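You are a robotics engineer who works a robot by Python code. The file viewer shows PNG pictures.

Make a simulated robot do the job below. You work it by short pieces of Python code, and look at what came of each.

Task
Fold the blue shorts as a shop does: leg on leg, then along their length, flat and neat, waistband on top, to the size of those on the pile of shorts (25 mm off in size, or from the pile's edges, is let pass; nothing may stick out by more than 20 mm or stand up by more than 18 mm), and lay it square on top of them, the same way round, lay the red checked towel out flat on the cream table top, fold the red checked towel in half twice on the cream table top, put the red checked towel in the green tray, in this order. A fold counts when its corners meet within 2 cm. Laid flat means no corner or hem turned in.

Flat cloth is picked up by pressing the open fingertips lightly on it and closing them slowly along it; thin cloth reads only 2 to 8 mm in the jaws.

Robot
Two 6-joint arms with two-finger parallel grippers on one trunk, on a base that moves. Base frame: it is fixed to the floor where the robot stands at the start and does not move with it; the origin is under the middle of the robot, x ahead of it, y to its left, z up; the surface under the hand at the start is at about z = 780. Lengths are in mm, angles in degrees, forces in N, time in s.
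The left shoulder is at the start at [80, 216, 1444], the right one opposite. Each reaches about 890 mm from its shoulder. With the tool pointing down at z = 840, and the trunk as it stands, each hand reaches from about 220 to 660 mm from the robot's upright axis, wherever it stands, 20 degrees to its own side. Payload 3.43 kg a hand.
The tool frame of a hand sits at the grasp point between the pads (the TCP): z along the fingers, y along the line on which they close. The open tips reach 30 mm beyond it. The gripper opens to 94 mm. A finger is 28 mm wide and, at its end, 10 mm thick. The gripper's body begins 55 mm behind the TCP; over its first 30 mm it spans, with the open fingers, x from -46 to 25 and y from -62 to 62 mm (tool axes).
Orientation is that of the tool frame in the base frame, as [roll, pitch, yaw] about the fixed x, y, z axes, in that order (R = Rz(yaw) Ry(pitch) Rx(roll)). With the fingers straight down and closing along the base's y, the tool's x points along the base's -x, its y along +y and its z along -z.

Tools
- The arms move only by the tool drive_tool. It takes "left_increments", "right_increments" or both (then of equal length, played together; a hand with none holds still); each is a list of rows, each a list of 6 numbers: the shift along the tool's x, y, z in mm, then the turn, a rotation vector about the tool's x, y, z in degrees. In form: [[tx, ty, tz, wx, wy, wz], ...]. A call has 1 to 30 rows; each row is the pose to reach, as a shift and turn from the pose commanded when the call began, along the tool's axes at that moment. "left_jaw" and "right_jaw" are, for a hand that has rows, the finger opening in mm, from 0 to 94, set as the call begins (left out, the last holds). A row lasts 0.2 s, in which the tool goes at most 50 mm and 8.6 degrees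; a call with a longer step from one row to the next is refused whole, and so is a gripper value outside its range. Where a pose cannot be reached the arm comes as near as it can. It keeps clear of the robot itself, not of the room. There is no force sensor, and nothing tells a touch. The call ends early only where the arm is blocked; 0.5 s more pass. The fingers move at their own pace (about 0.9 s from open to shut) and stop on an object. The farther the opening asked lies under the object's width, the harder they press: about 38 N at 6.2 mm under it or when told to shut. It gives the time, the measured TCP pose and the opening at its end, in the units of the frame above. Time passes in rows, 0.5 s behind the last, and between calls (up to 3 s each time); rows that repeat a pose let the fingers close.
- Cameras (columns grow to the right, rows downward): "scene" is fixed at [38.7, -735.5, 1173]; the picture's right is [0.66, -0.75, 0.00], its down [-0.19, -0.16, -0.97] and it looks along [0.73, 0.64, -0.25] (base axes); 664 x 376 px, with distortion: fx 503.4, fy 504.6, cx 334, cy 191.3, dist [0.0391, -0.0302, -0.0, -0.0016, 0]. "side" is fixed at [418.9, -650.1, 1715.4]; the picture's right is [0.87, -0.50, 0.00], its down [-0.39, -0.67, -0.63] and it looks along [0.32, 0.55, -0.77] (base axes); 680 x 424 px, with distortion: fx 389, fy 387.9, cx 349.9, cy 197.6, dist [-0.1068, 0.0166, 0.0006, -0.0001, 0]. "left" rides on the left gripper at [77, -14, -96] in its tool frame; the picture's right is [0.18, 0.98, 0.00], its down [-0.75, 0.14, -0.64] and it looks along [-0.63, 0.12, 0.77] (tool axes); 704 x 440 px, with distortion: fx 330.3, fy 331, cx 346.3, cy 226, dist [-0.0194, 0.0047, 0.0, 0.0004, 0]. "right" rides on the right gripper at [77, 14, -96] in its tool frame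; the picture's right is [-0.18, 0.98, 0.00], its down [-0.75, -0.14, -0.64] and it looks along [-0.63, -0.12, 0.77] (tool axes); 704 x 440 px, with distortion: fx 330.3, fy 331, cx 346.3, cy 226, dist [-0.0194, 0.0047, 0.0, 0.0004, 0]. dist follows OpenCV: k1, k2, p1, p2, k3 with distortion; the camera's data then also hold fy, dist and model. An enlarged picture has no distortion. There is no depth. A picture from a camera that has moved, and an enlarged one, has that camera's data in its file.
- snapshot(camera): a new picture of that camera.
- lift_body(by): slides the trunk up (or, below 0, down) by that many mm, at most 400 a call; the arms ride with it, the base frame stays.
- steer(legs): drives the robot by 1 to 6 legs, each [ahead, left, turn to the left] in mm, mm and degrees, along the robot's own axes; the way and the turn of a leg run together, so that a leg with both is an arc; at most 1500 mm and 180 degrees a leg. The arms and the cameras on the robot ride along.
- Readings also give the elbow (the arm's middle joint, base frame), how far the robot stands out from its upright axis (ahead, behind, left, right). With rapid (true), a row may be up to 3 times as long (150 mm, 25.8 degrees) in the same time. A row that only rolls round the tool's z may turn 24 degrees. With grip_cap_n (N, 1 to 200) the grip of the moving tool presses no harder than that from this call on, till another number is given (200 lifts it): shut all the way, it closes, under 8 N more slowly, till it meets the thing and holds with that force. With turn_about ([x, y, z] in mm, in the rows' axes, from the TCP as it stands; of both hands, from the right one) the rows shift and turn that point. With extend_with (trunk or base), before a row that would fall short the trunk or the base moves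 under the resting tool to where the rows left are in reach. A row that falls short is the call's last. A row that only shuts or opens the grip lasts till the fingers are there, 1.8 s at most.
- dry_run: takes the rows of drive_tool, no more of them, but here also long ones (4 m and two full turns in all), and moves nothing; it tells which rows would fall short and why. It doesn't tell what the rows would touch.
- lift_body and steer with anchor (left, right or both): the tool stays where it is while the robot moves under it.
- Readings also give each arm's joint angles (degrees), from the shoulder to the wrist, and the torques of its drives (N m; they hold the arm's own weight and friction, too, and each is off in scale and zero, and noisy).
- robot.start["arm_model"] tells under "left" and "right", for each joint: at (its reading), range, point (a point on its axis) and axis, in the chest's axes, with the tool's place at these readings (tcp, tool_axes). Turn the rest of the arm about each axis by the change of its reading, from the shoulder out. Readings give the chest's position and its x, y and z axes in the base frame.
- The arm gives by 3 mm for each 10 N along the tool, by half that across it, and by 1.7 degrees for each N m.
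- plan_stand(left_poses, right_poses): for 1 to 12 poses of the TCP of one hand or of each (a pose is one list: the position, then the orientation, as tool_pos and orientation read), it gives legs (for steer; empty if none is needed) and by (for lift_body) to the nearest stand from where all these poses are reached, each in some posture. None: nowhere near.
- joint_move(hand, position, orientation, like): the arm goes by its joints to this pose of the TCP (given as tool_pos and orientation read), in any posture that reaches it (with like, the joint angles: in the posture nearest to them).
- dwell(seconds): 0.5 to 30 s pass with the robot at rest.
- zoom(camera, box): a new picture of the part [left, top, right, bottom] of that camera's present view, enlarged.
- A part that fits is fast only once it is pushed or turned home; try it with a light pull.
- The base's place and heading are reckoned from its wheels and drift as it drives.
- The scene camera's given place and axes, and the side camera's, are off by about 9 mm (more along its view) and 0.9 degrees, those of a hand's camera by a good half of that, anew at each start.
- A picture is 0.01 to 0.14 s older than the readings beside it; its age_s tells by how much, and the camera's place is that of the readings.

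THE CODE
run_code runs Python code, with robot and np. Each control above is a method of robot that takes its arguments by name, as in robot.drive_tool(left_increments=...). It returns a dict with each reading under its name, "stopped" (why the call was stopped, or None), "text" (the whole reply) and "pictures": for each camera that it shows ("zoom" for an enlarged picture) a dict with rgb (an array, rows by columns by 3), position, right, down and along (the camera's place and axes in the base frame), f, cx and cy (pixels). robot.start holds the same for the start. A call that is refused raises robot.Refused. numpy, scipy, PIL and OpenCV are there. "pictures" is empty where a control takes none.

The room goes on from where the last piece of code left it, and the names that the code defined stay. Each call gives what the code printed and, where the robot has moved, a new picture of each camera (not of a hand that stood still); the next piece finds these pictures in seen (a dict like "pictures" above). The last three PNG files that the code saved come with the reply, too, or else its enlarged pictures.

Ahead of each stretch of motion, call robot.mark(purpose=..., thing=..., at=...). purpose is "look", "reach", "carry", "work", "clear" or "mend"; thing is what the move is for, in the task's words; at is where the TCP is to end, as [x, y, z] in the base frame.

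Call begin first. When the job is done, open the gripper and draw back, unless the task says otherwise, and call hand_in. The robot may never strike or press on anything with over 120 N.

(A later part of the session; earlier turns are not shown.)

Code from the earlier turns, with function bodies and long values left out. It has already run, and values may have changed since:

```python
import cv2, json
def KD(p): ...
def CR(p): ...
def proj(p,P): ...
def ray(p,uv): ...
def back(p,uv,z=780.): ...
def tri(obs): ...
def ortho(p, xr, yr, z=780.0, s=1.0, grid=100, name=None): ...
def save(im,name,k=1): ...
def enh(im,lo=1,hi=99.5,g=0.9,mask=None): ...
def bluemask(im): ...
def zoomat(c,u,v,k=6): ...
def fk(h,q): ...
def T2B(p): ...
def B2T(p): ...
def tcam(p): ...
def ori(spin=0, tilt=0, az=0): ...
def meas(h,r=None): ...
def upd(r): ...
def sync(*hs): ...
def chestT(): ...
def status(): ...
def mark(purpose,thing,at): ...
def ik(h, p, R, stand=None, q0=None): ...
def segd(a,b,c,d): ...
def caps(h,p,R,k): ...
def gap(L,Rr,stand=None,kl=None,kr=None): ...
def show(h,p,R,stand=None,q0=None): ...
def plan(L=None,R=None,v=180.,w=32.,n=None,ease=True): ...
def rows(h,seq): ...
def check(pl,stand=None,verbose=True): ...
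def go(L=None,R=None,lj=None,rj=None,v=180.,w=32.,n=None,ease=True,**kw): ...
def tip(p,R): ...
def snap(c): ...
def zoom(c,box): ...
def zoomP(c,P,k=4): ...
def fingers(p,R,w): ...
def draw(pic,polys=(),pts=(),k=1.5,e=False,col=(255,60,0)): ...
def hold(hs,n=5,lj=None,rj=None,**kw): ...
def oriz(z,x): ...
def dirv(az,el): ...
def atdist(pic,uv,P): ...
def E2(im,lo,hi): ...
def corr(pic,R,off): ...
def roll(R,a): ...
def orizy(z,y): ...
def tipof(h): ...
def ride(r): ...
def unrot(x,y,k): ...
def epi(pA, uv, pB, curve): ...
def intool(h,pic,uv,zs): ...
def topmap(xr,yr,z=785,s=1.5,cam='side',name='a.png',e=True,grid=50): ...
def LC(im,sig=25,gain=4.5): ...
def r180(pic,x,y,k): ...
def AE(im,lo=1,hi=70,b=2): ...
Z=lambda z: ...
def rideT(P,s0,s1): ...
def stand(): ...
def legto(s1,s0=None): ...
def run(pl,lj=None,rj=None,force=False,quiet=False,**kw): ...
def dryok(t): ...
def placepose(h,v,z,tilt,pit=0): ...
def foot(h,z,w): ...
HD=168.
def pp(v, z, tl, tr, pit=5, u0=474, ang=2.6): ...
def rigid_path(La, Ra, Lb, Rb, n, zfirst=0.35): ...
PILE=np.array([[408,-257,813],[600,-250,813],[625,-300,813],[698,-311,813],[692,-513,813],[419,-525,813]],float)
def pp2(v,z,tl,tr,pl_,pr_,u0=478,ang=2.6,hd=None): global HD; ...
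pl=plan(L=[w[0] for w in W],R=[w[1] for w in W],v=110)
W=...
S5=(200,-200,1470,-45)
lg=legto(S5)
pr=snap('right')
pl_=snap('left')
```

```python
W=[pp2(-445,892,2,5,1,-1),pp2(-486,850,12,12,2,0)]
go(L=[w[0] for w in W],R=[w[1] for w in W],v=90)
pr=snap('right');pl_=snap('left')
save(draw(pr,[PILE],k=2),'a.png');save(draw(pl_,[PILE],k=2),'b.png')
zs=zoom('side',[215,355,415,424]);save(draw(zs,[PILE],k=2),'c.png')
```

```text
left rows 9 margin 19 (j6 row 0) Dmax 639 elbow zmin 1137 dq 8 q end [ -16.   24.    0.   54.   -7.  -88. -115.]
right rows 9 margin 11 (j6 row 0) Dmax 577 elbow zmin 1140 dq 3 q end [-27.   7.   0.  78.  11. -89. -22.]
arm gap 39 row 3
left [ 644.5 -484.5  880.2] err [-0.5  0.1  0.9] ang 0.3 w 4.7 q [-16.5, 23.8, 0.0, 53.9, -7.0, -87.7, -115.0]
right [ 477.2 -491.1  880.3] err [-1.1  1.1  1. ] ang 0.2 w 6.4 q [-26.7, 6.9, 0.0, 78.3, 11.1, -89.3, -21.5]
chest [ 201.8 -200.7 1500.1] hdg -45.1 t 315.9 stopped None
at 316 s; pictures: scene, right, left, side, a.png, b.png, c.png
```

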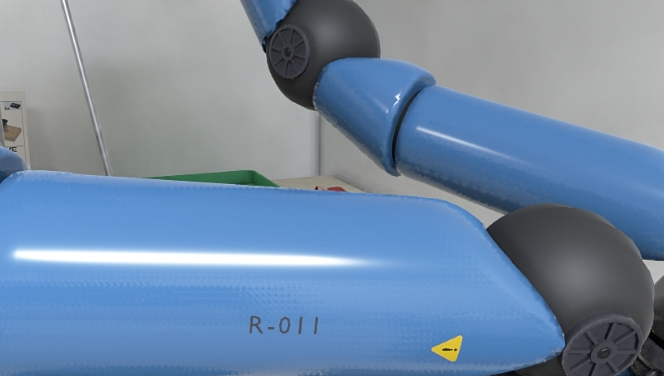

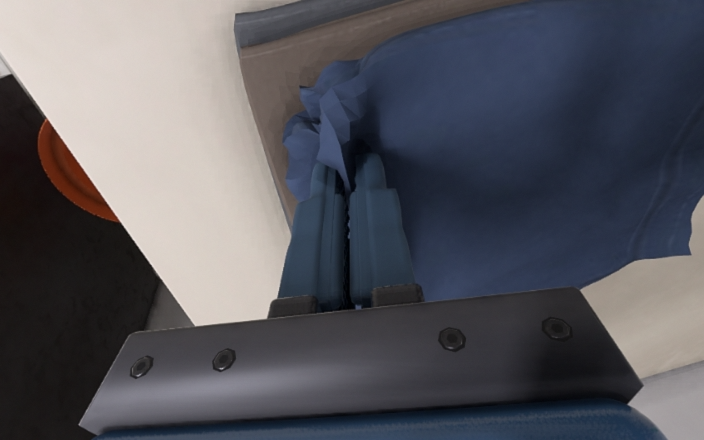

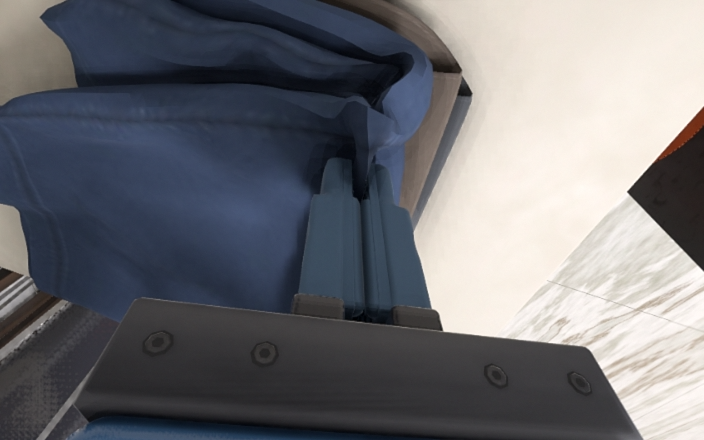

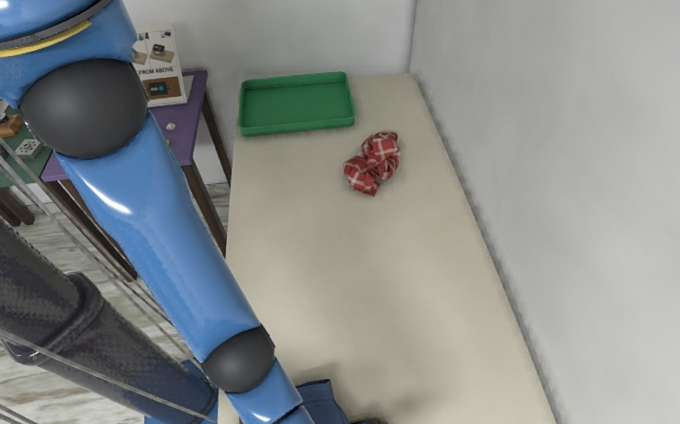

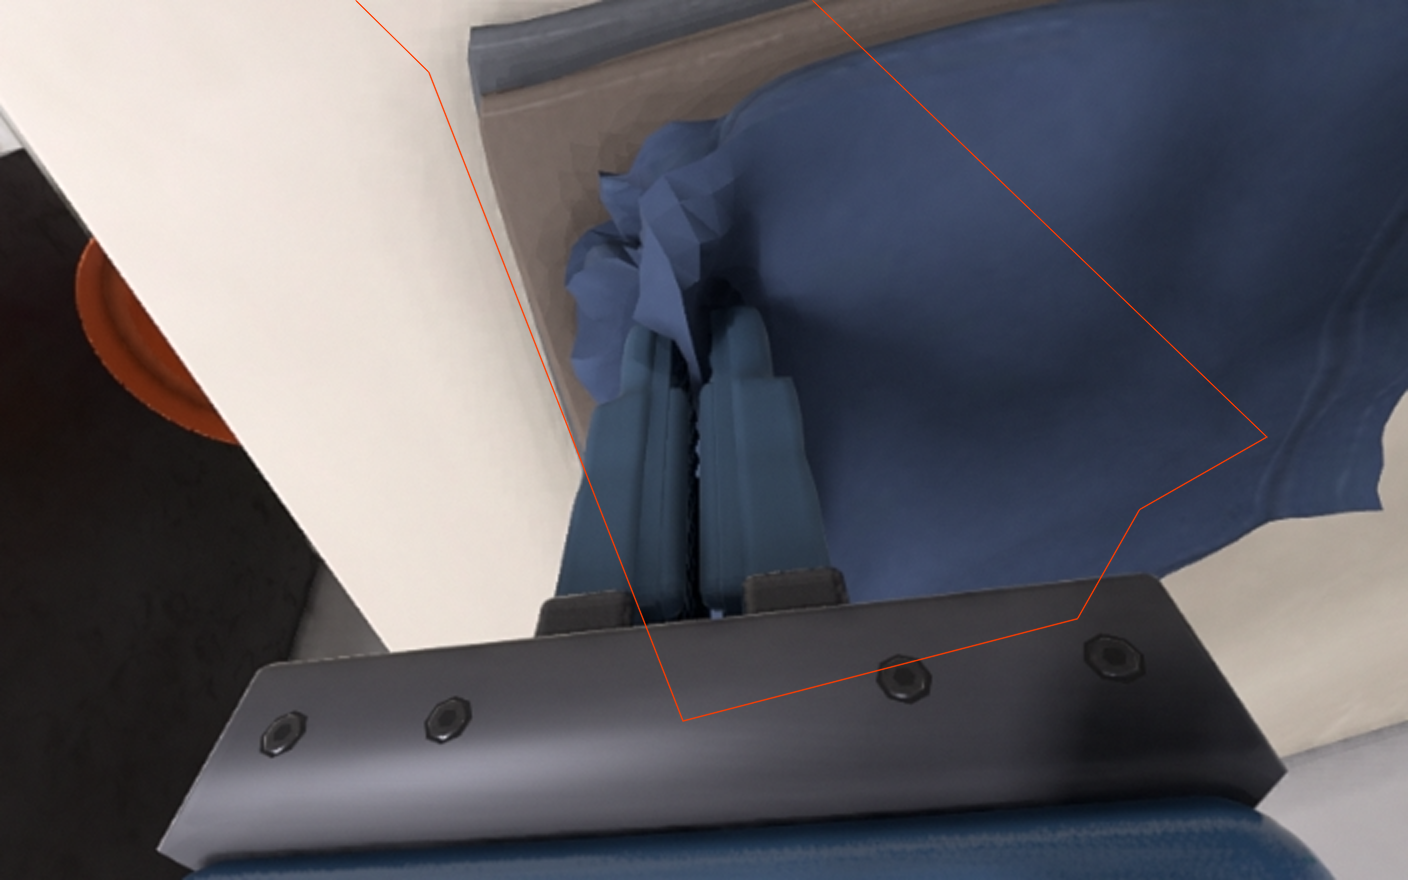

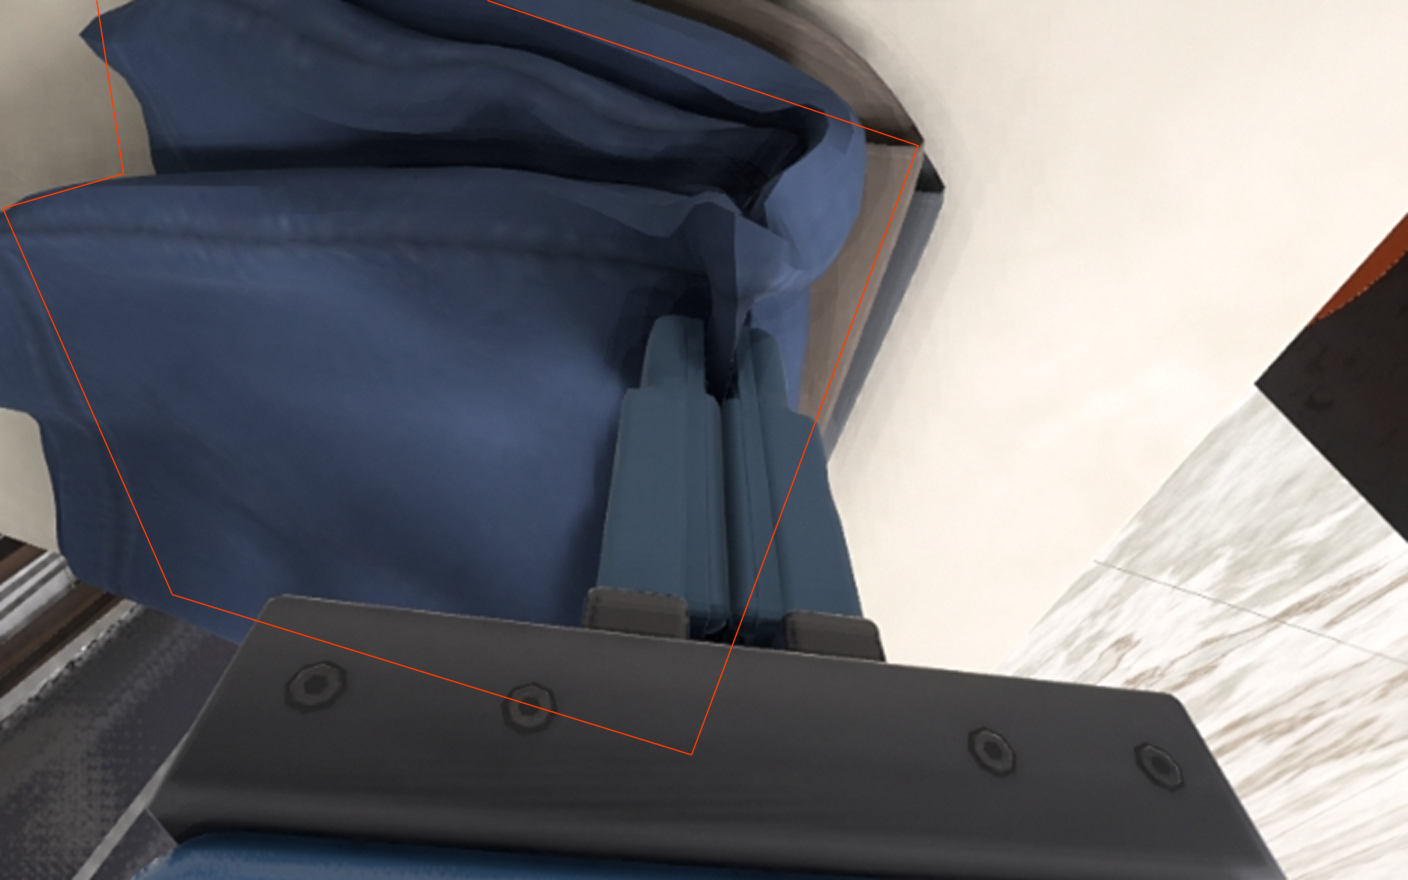

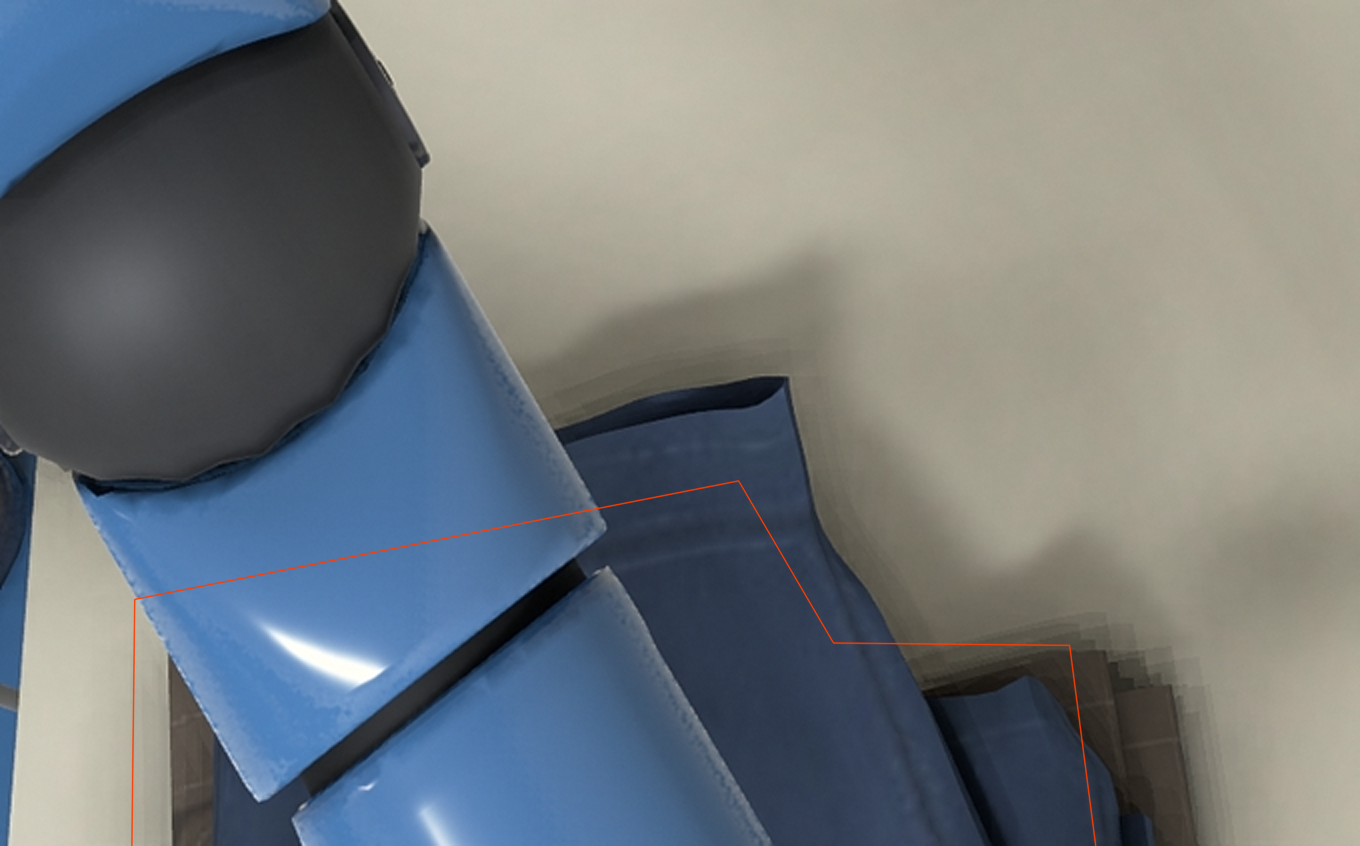

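```python
print('band far corner',tri([(zs,(788/2,378/2)),(pr,(1381/2,510/2))]))
for z in(815,825,835,845):print(z,back(zs,(788/2,378/2),z),back(zs,(600/2,415/2),z),'near edge',back(zs,(215/2,800/2),z))
print('pile near edge',back(zs,(170/2,700/2),813),back(zs,(172/2,840/2),813),'hem corners',back(zs,(1105/2,652/2),805),back(zs,(1170/2,686/2),800))
print('blue hem',back(zs,(1030/2,677/2),825),back(zs,(1150/2,820/2),818))
print('R cam: pile corner',back(pr,(482/2,108/2),813),'blue near edge',back(pr,(800/2,72/2),830),back(pr,(1000/2,10/2),830),back(pr,(600/2,175/2),825))
print('L cam: pile corner',back(pl_,(921/2,146/2),813),'blue',back(pl_,(865/2,135/2),825),back(pl_,(720/2,28/2),822),'band',back(pl_,(40/2,420/2),830),back(pl_,(70/2,575/2),830))
```

```text
band far corner (array([ 618.2, -229. ,  848.9]), [2.4, 2.4])
815 [ 619.5 -222.3  815. ] [ 557.1 -224.8  815. ] near edge [ 435.7 -315.5  815. ]
825 [ 619.6 -224.8  825. ] [ 558.  -227.3  825. ] near edge [ 437.8 -317.   825. ]
835 [ 619.8 -227.3  835. ] [ 558.8 -229.7  835. ] near edge [ 440.  -318.4  835. ]
845 [ 619.9 -229.7  845. ] [ 559.6 -232.2  845. ] near edge [ 442.2 -319.8  845. ]
pile near edge [ 420.6 -286.8  813. ] [ 422.8 -323.7  813. ] hem corners [ 709.5 -313.5  805. ] [ 728.4 -324.8  800. ]
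blue hem [ 683.8 -319.7  825. ] [ 713.6 -360.4  818. ]
R cam: pile corner [ 427.7 -516.5  813. ] blue near edge [ 430.1 -450.2  830. ] [ 426.  -406.5  830. ] [ 443.2 -495.   825. ]
L cam: pile corner [ 691.9 -513.9  813. ] blue [ 692.6 -500.4  825. ] [ 703.2 -465.3  822. ] band [ 526.3 -251.9  830. ] [ 426.5 -226.4  830. ]
at 316 s; pictures: none, as the robot has not moved
```

```python
W=[pp2(-500,842,15,15,2,0,u0=474,ang=3.6),pp2(-513,838,17,18,3,0,u0=472,ang=4.2)]
go(L=[w[0] for w in W],R=[w[1] for w in W],v=40)
pr=snap('right');pl_=snap('left')
save(pr['rgb'],'a.png',2);save(pl_['rgb'],'b.png',2)
zs=zoom('side',[215,355,415,424]);save(draw(zs,[PILE],k=2),'c.png')
```

```text
left rows 6 margin 28 (j4 row 5) Dmax 676 elbow zmin 1186 dq 5 q end [ -19.   36.    0.   30.   -9.  -80. -108.]
right rows 6 margin 26 (j6 row 5) Dmax 602 elbow zmin 1146 dq 2 q end [-20.  11.   0.  69.  16. -89. -31.]
arm gap 43 row 0
left [ 639.2 -507.   867. ] err [0.5 2.6 0.4] ang 0.2 w 4.7 q [-19.5, 35.8, 0.0, 29.6, -9.0, -80.4, -108.3]
right [ 471.2 -520.   867.9] err [-1.5  2.2  1.4] ang 0.3 w 6.4 q [-19.7, 10.6, 0.0, 70.0, 15.8, -89.7, -31.1]
chest [ 201.7 -200.3 1500.1] hdg -45.1 t 317.7 stopped None
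at 318 s; pictures: scene, right, left, side, a.png, b.png, c.png
```

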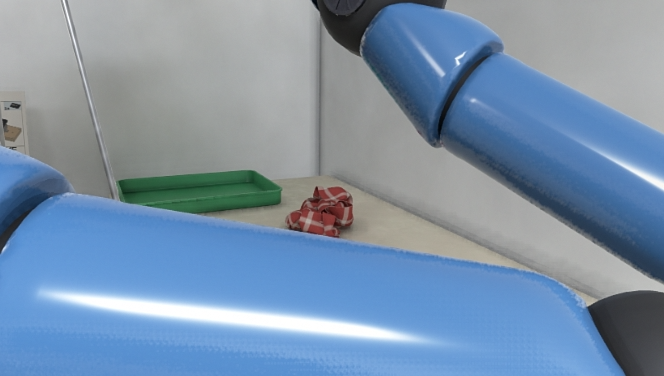

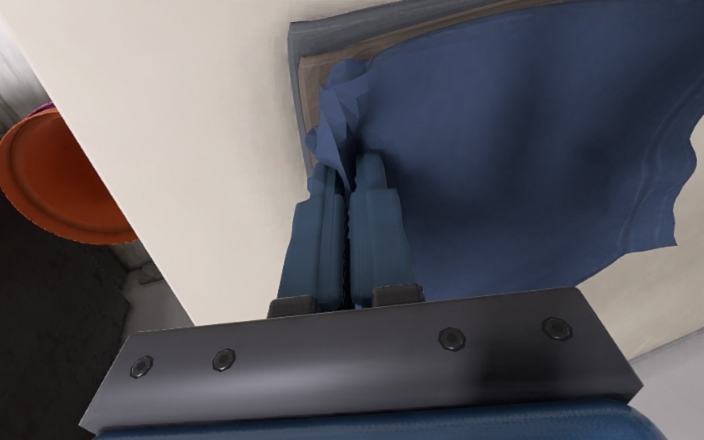

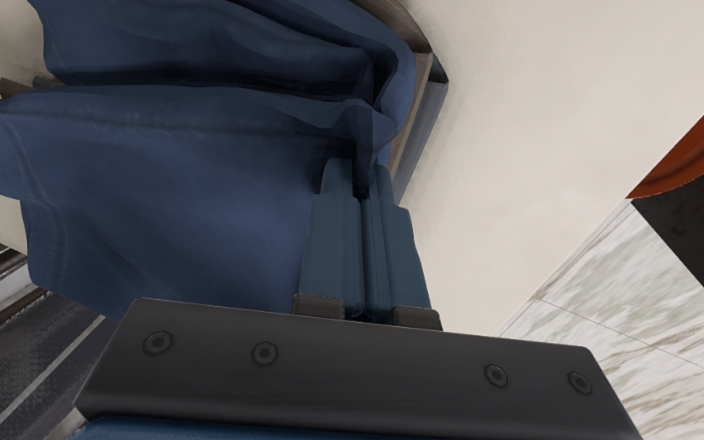

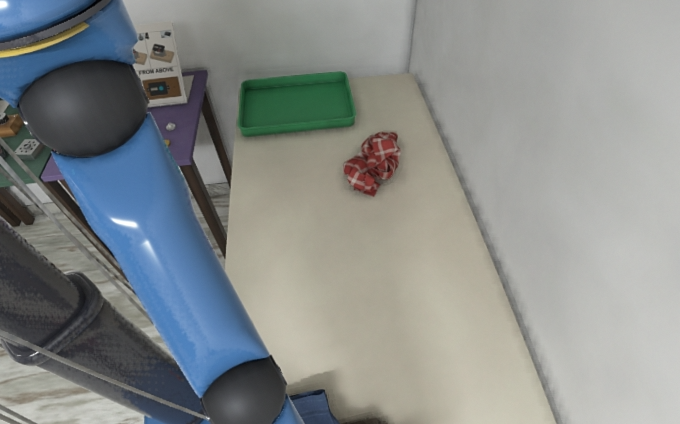

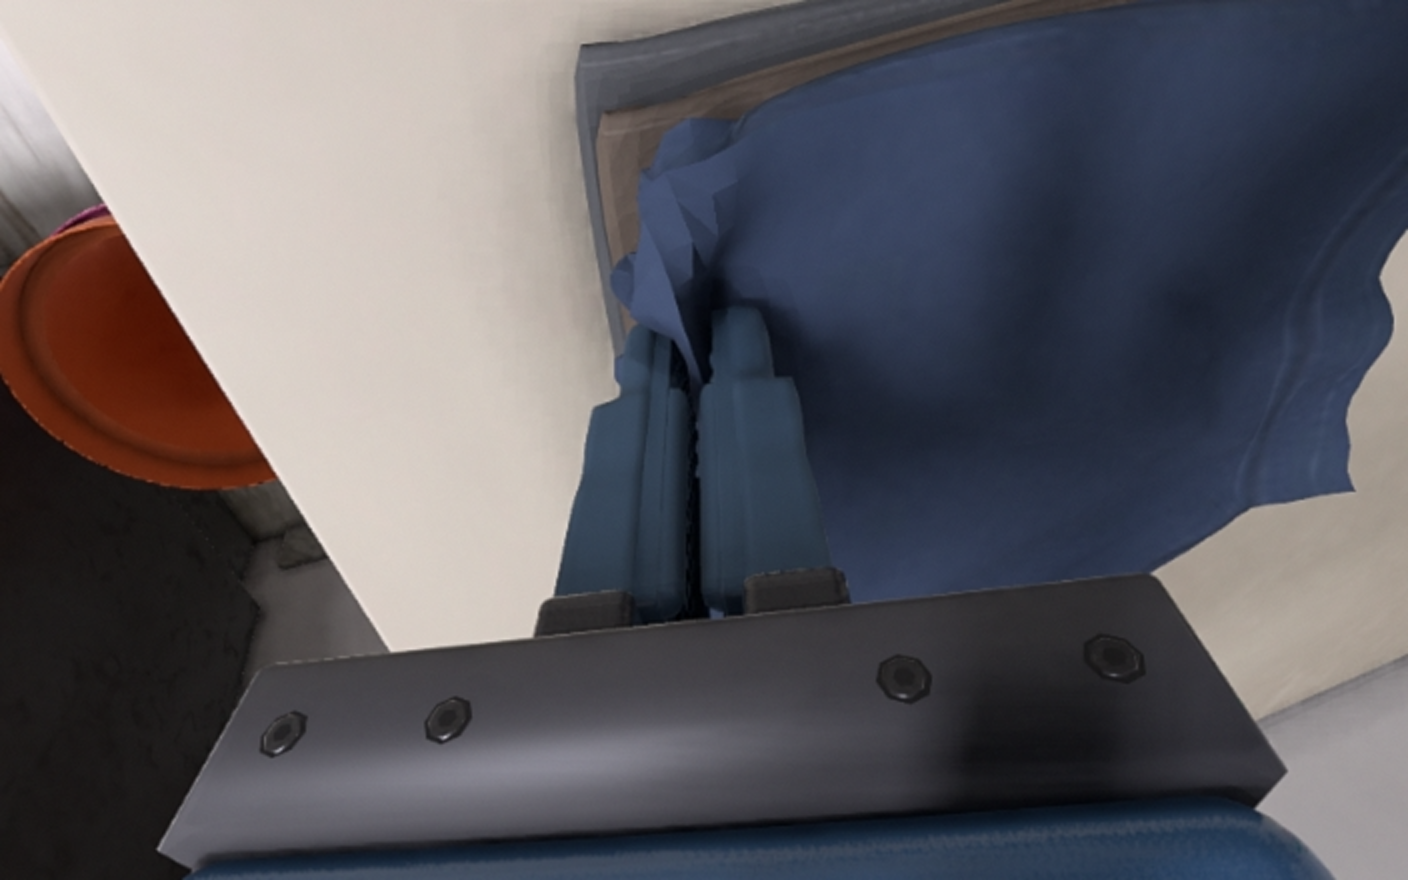

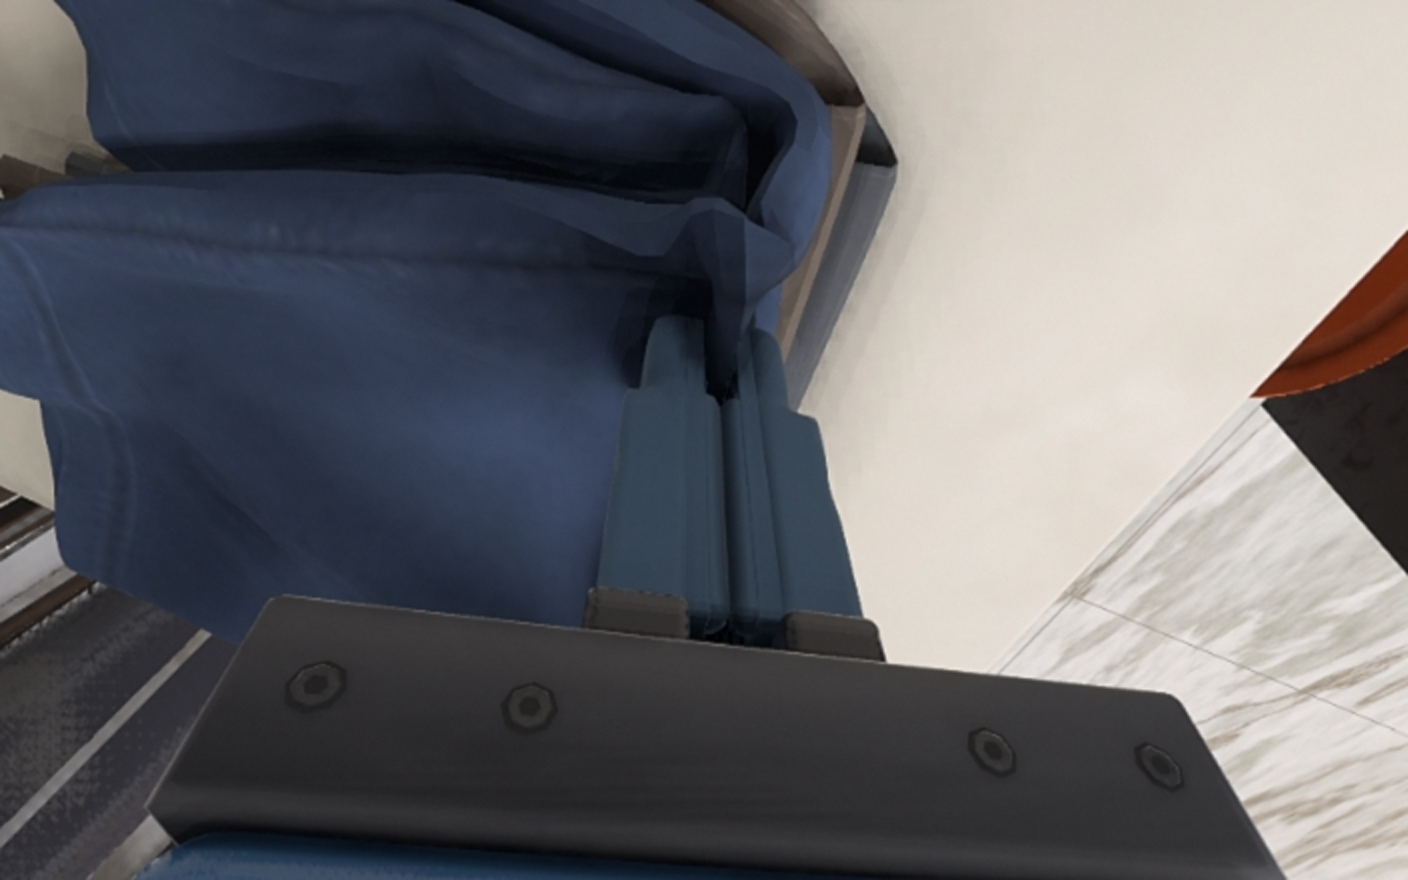

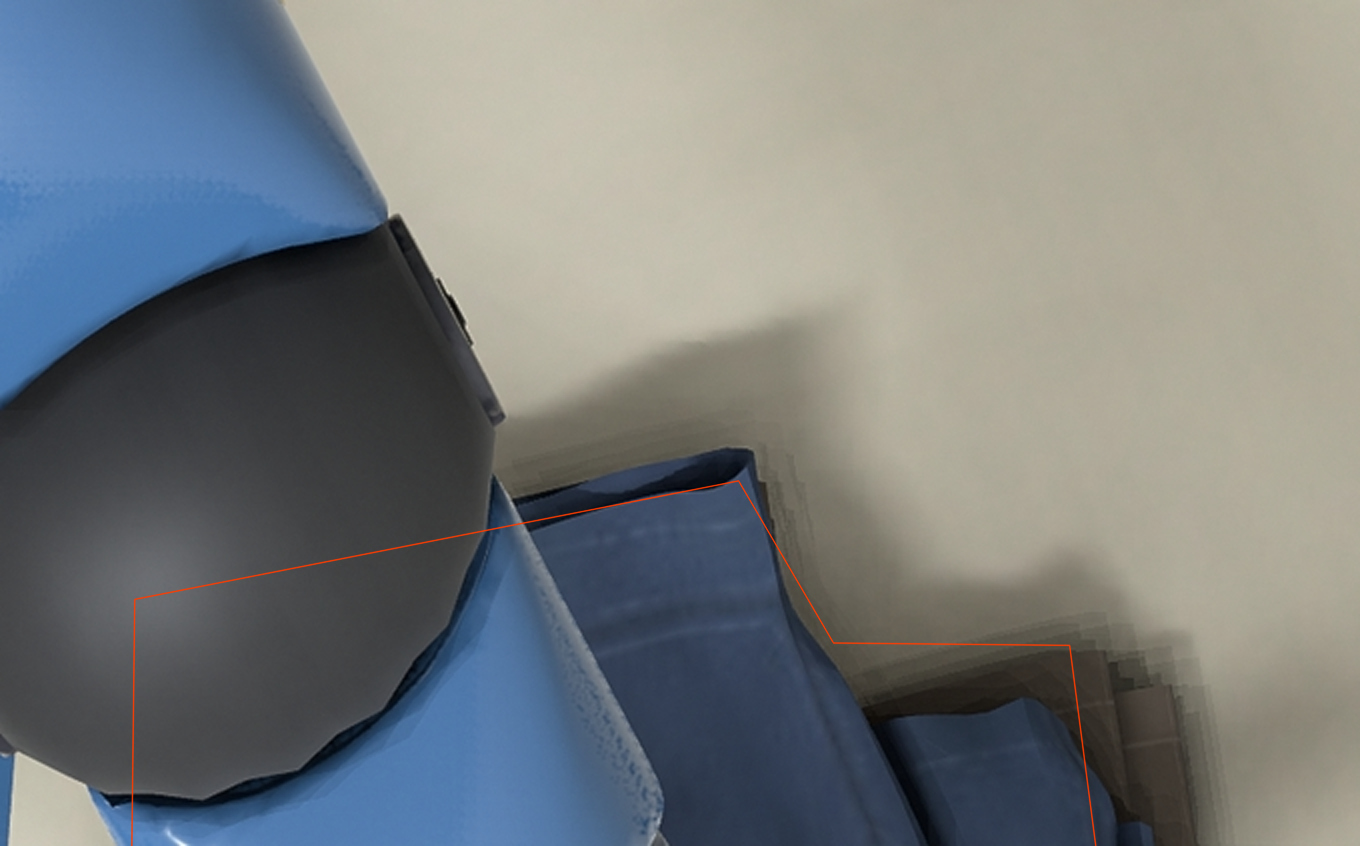

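```python
mark('clear','blue shorts',[472,-470,980])
W=[pp2(-516,840,15,18,3,0,u0=472,ang=4.2),pp2(-521,848,13,16,3,0,u0=472,ang=4.2),pp2(-524,880,8,10,3,0,u0=472,ang=4.2),pp2(-470,945,0,2,0,0,u0=472,ang=4.2)]
go(L=[w[0] for w in W],R=[w[1] for w in W],lj=26,rj=26,v=70)
pr=snap('right');pl_=snap('left')
save(pr['rgb'],'a.png',2);save(pl_['rgb'],'b.png',2)
```

```text
left rows 11 margin 13 (j6 row 10) Dmax 668 elbow zmin 1151 dq 9 q end [ -12.   11.    0.   91.   -0. -102. -119.]
right rows 11 margin 11 (j6 row 10) Dmax 599 elbow zmin 1140 dq 5 q end [ -34.    3.    0.  101.    2. -104.  -14.]
arm gap 44 row 3
left [ 640.  -457.3  974.6] err [ 0.5  0.4 -0.4] ang 0.1 w 25.6 q [-12.0, 10.6, 0.0, 91.2, -0.1, -102.0, -118.8]
right [ 470.9 -469.   974.6] err [-1.2  2.1 -0.4] ang 0.5 w 25.4 q [-34.5, 2.7, 0.0, 101.2, 2.1, -104.0, -14.1]
chest [ 201.7 -200.8 1500.1] hdg -45.1 t 320.4 stopped None
at 320 s; pictures: scene, right, left, side, a.png, b.png
```

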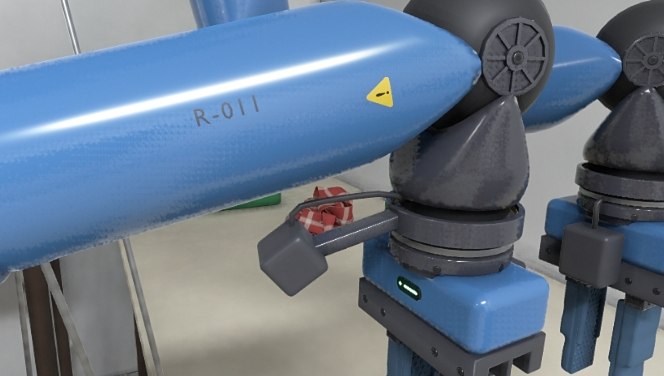

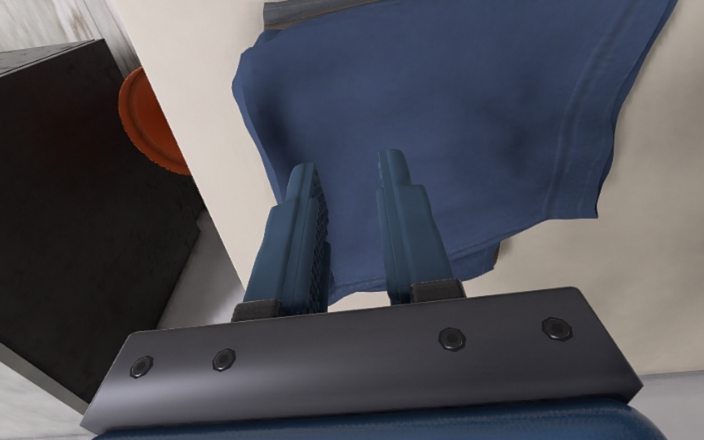

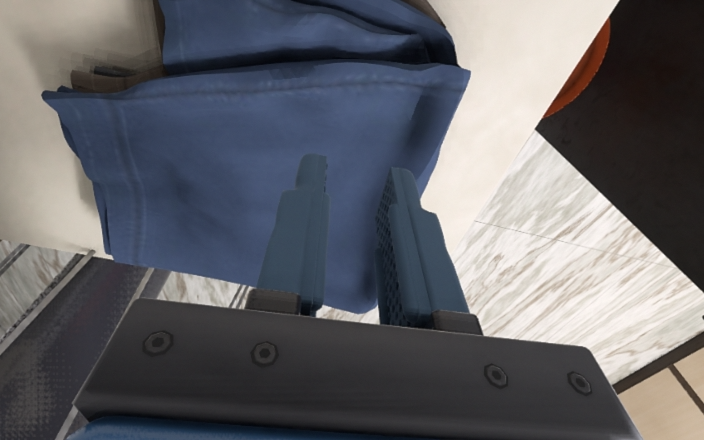

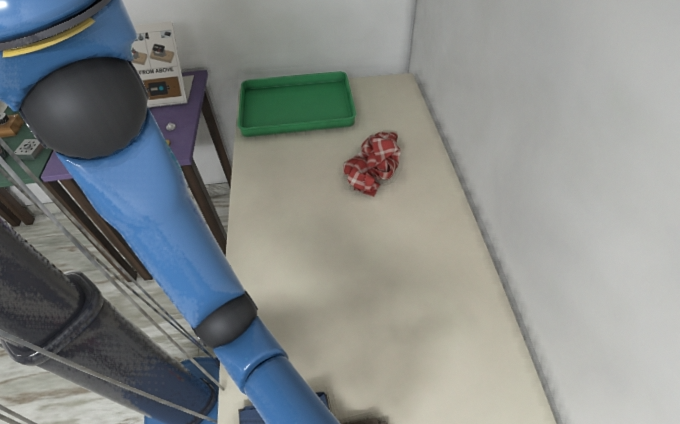

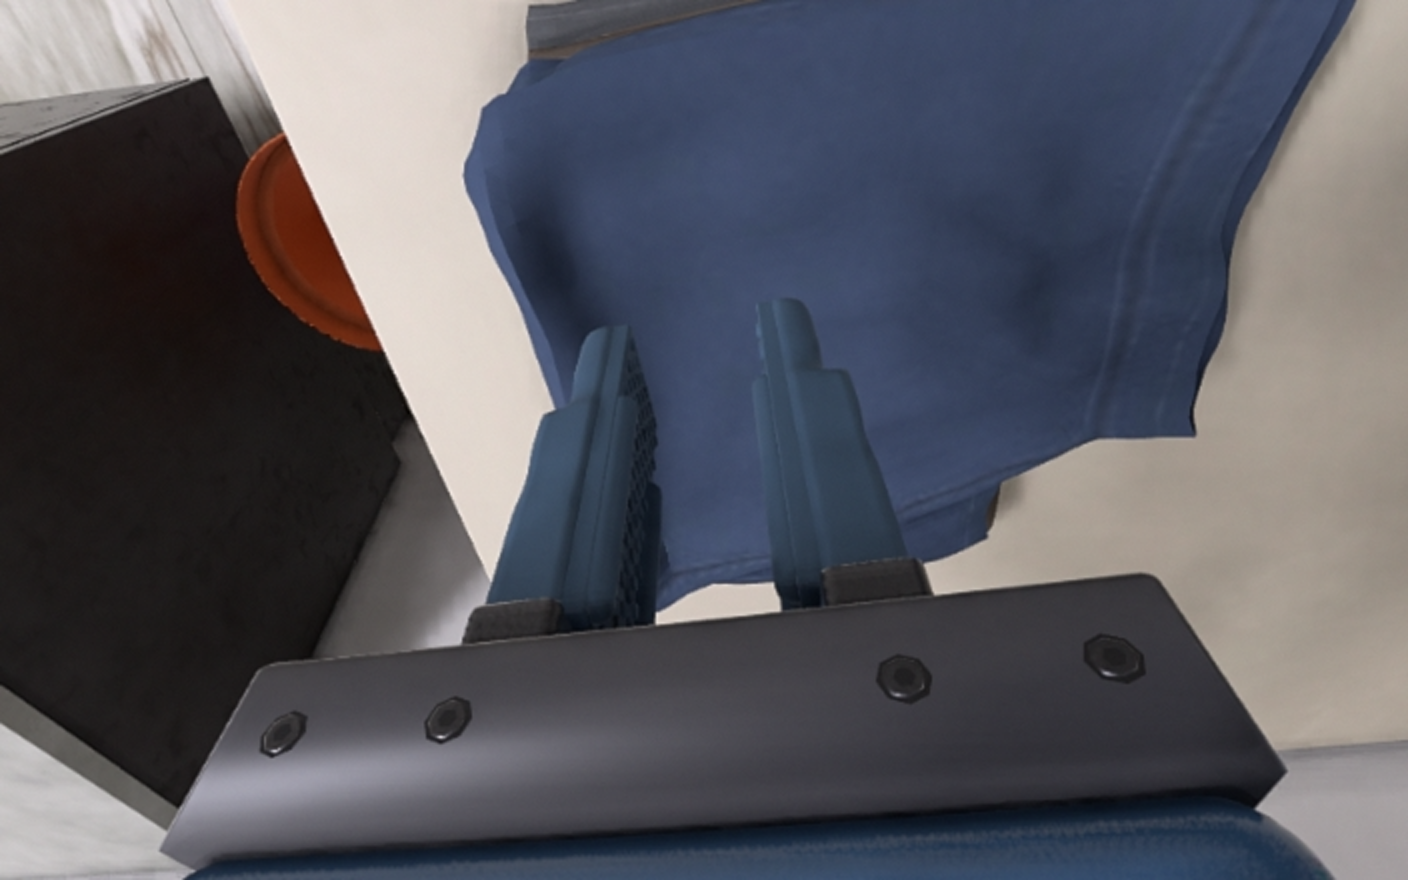

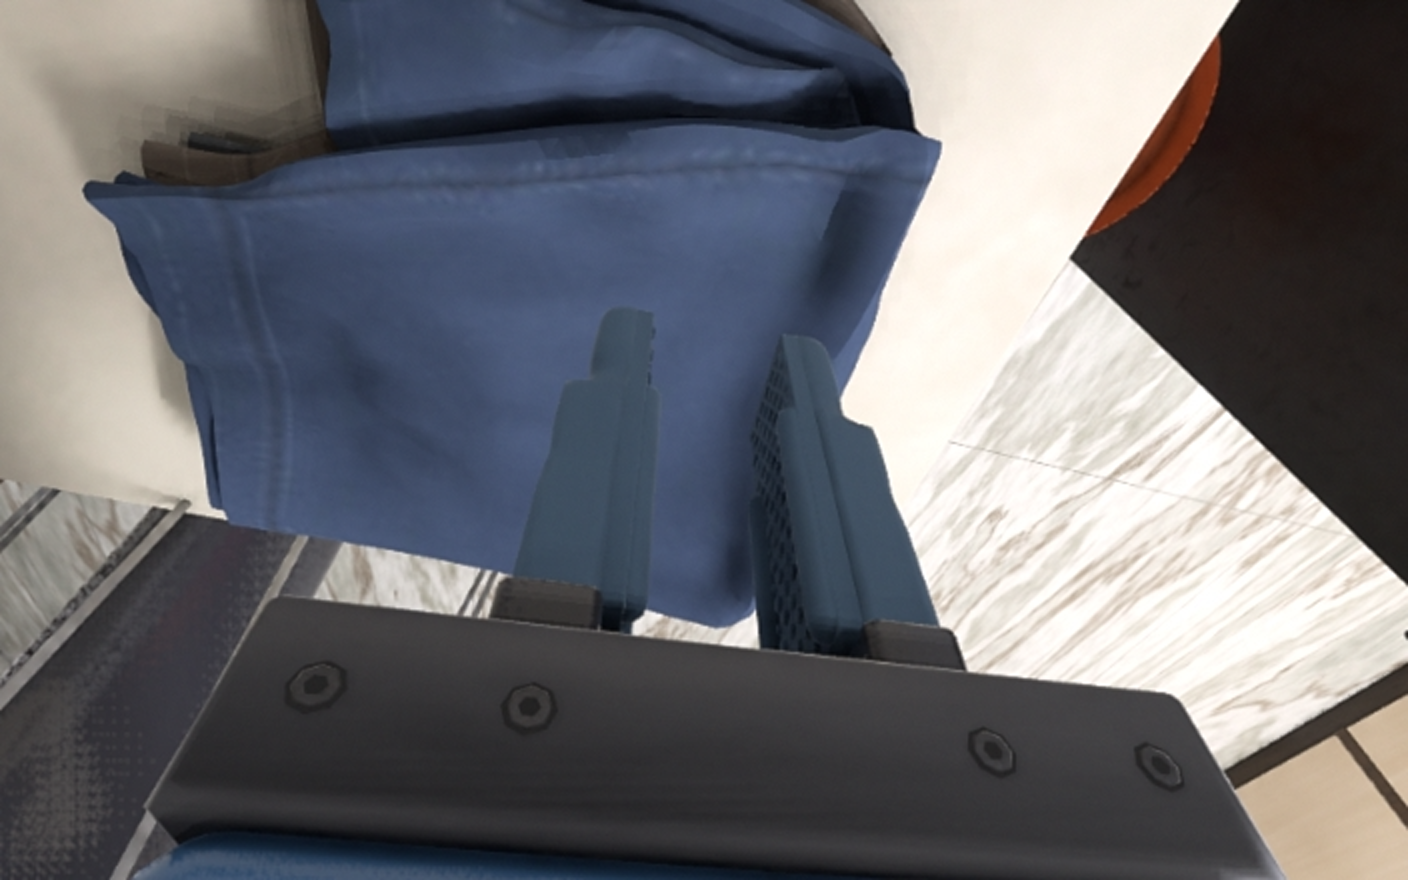

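```python
ps=snap('side');zs=zoom('side',[215,355,415,424]);save(zs['rgb'],'c.png',2)
h=lambda a,b:(a/2,b/2)
print('band far corner',tri([(pr,h(1194,435)),(pl_,h(85,190))]))
print('band/side seam junction',tri([(pr,h(1092,437)),(pl_,h(215,196))]))
print('fold far corner',tri([(pr,h(662,608)),(pl_,h(940,142))]))
print('fold near corner',tri([(pr,h(485,105)),(pl_,h(725,628))]))
print('fold near bump',tri([(pr,h(467,180)),(pl_,h(754,605))]))
for z in(830,845,860):
    print(z,'R fold',[np.round(back(pr,h(*q),z)[:2]) for q in((485,105),(465,180),(520,300),(555,400))],'L fold',[np.round(back(pl_,h(*q),z)[:2]) for q in((940,142),(885,285),(842,400))])
    print('   L near edge',[np.round(back(pl_,h(*q),z)[:2]) for q in((222,518),(370,545),(520,572),(725,628))])
zr=zoom('right',[210,0,400,119]);save(zr['rgb'],'a.png',2)
zl=zoom('left',[330,0,520,119]);save(zl['rgb'],'b.png',2)
```

```text
band far corner (array([ 594.6, -262.2,  854.1]), [1.2, 1.2])
band/side seam junction (array([ 598.7, -299. ,  844.3]), [0.0, 0.0])
fold far corner (array([ 678.8, -515.1,  857.5]), [8.5, 8.5])
fold near corner (array([ 431.3, -526.5,  861. ]), [3.7, 3.7])
fold near bump (array([ 451.3, -537.7,  858.9]), [2.3, 2.3])
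830 R fold [array([ 436., -531.]), array([ 459., -545.]), array([ 506., -539.]), array([ 555., -537.])] L fold [array([ 675., -535.]), array([ 621., -540.]), array([ 566., -546.])]
   L near edge [array([ 411., -261.]), array([ 410., -336.]), array([ 409., -418.]), array([ 388., -544.])]
845 R fold [array([ 434., -527.]), array([ 455., -540.]), array([ 499., -535.]), array([ 545., -533.])] L fold [array([ 677., -529.]), array([ 627., -534.]), array([ 575., -539.])]
   L near edge [array([ 430., -272.]), array([ 429., -343.]), array([ 428., -419.]), array([ 409., -538.])]
860 R fold [array([ 431., -523.]), array([ 451., -535.]), array([ 492., -530.]), array([ 535., -528.])] L fold [array([ 680., -523.]), array([ 633., -527.]), array([ 584., -532.])]
   L near edge [array([ 449., -283.]), array([ 448., -349.]), array([ 447., -420.]), array([ 429., -531.])]
at 320 s; pictures: c.png, a.png, b.png
```

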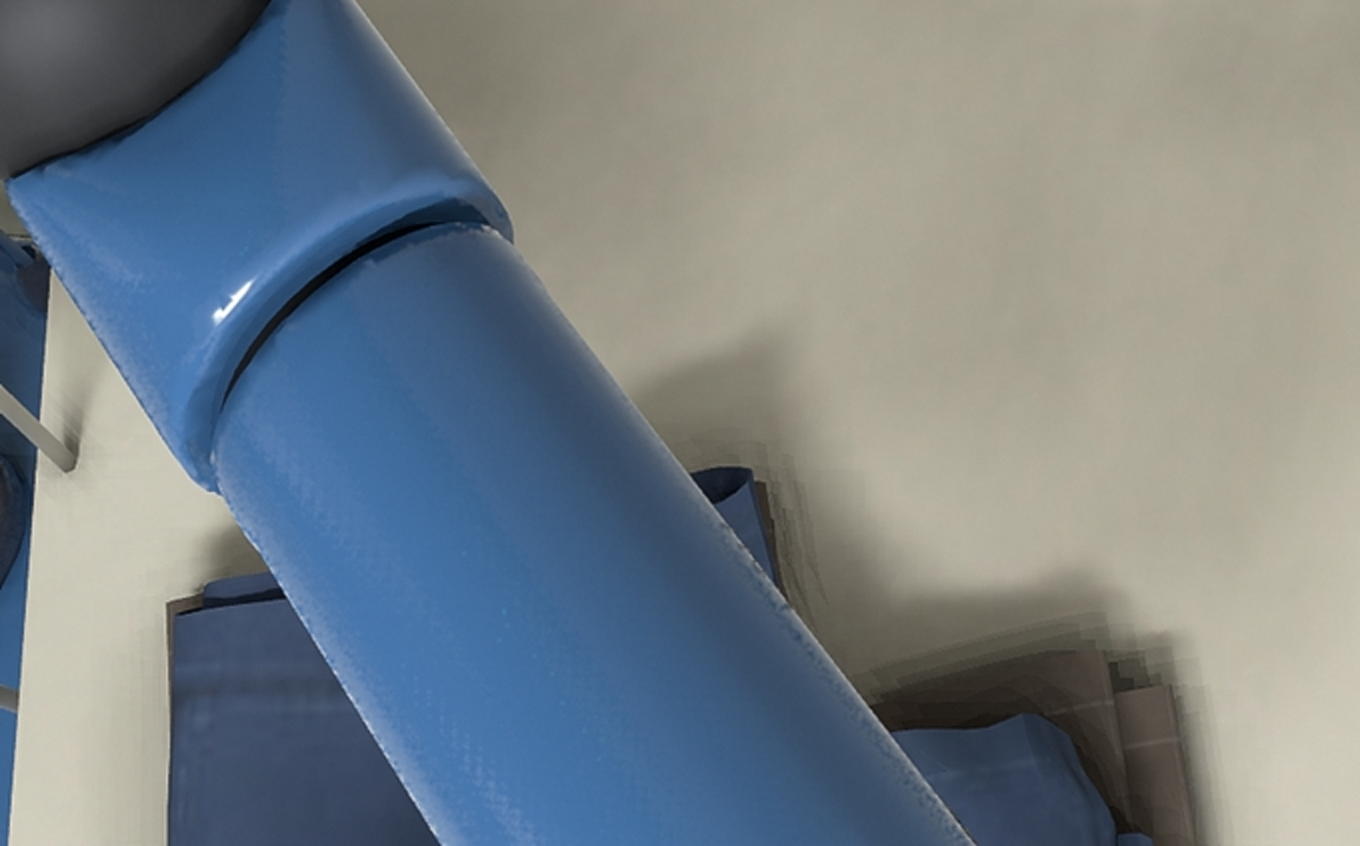

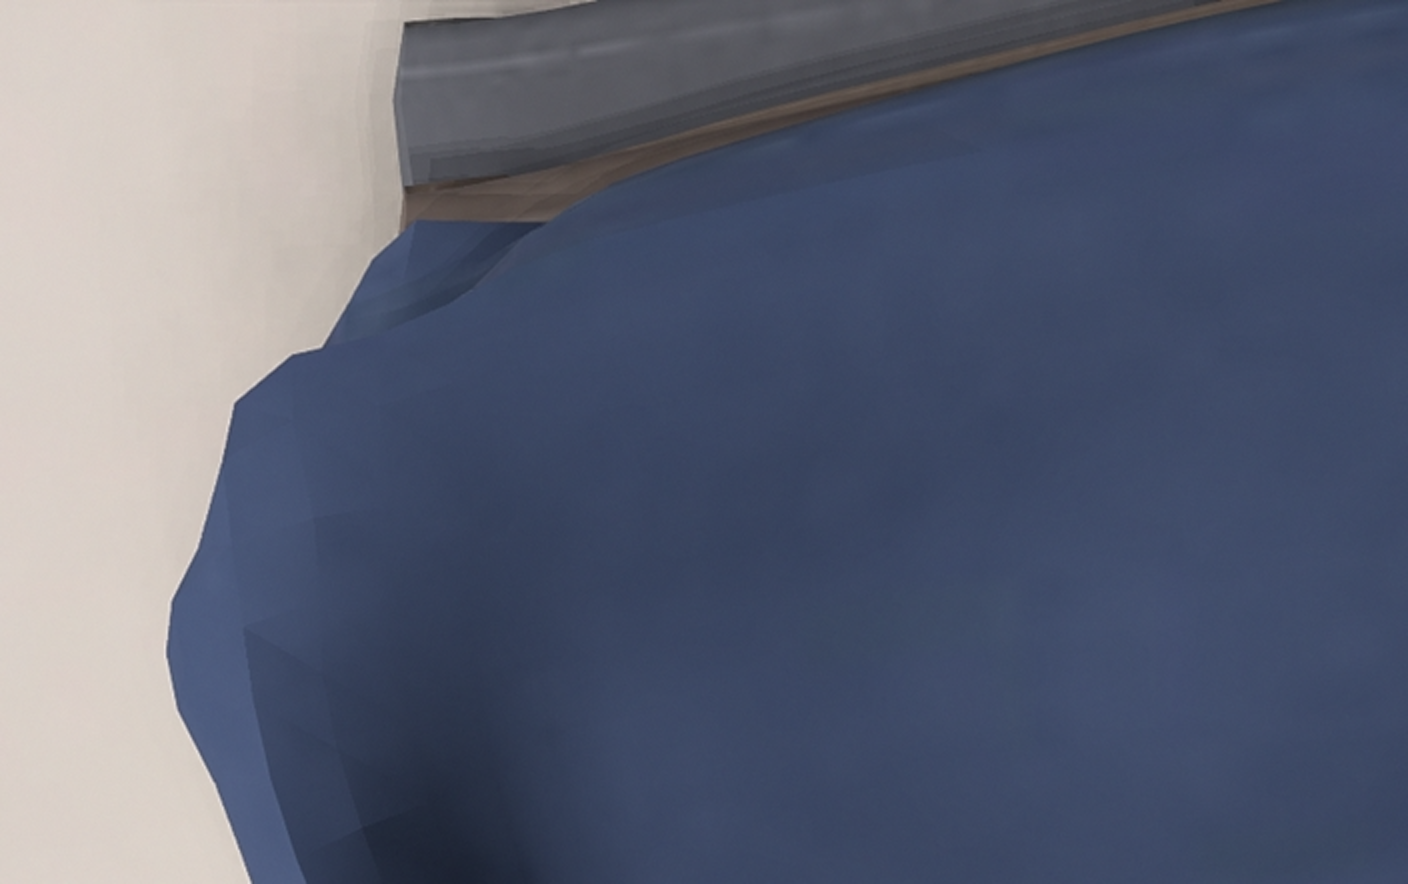

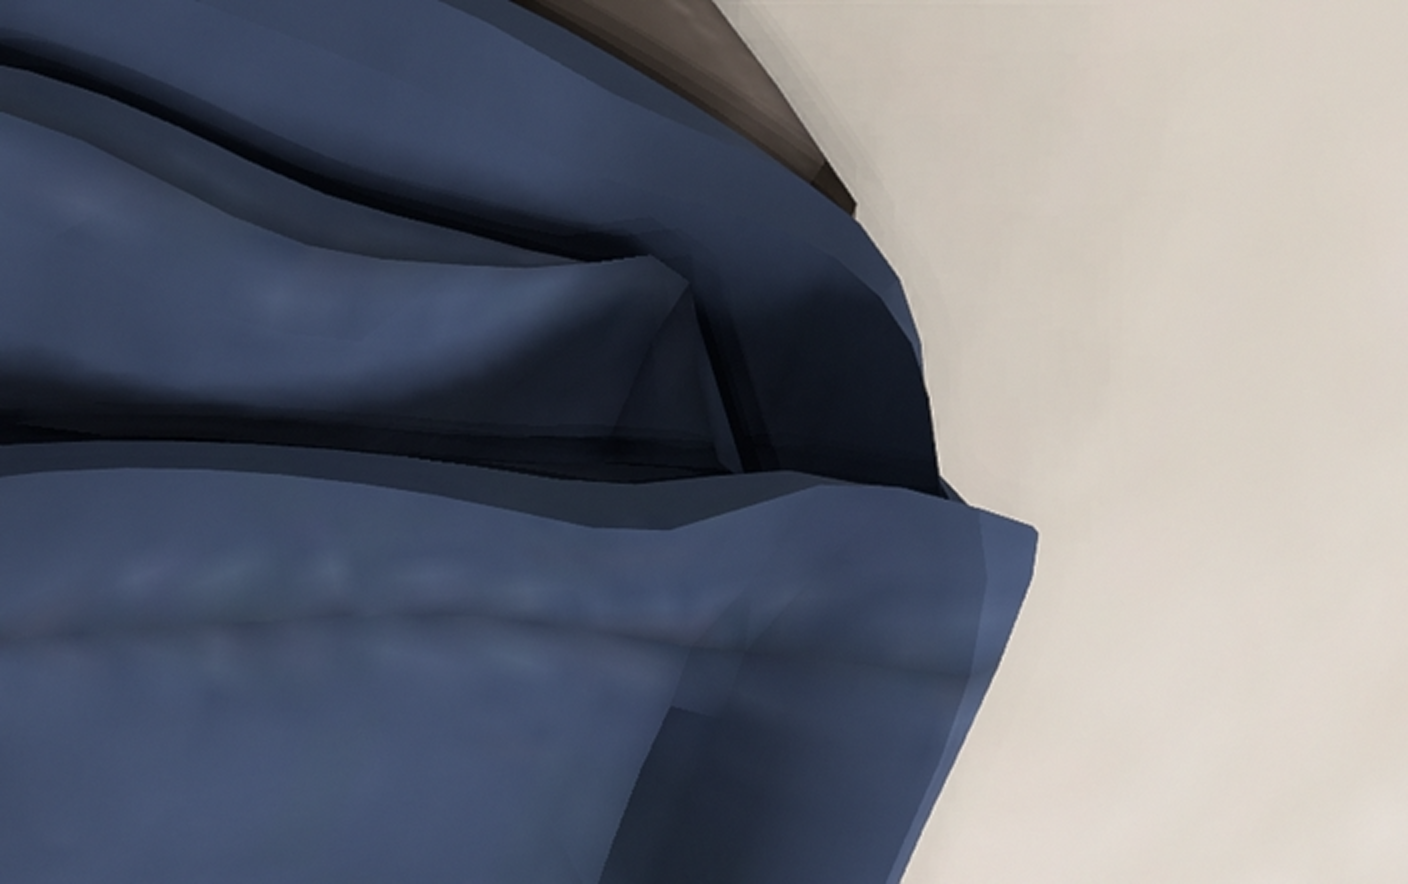

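```python
def mosaic(c,box,k=3):
    # tiles of enlarged pictures covering the box
    W,H=(704,440) if c in('left','right') else((680,424) if c=='side' else(664,376))
    w,h_=W/k,H/k;out=[]
    xs=np.linspace(box[0],max(box[0],box[2]-w),int(np.ceil((box[2]-box[0])/w*1.05)));ys=np.linspace(box[1],max(box[1],box[3]-h_),int(np.ceil((box[3]-box[1])/h_*1.05)))
    for x in xs:
        for y in ys: out.append(zoom(c,[x,y,min(x+w,W),min(y+h_,H)]))
    return out
def orthom(ts,xr,yr,z,s,pre=None):
    xs=np.arange(xr[1],xr[0],-1/s); ys=np.arange(yr[1],yr[0],-1/s);X,Y=np.meshgrid(xs,ys,indexing='ij')
    P=np.stack([X,Y,np.zeros_like(X)+z],-1);o=np.zeros(X.shape,np.float32);m=np.zeros(X.shape,np.float32)
    for t in ts:
        uv=proj(t,P).astype(np.float32);a=cv2.remap(t['g'],uv[...,0],uv[...,1],cv2.INTER_LINEAR);b=cv2.remap(t['m'],uv[...,0],uv[...,1],cv2.INTER_LINEAR)
        o+=a*b;m+=b
    return o/np.maximum(m,1e-3),m>0.5
def prep(ts,sig=1.2):
    for t in ts:
        g=np.log(t['rgb'].astype(np.float32).mean(2)+3);t['g']=cv2.GaussianBlur(g,(0,0),sig)-cv2.GaussianBlur(g,(0,0),14)
        r,g_,b=[t['rgb'][...,i].astype(np.float32) for i in range(3)]
        t['m']=cv2.erode((cv2.GaussianBlur((b-g_)/(b+1),(0,0),2)>0.235).astype(np.float32),np.ones((9,9)))
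    return ts
TR=prep(mosaic('right',[225,0,690,305]));TL=prep(mosaic('left',[35,0,480,320]))
xr,yr=(410,730),(-550,-240)
a,ma=orthom(TR,xr,yr,840,2);b,mb=orthom(TL,xr,yr,840,2)
v=lambda a,m:np.clip(128+a*2500,0,255).astype(np.uint8)*m
save(np.hstack([v(a,ma),v(b,mb)]),'a.png',1)
```

```text
at 320 s; pictures: a.png
```

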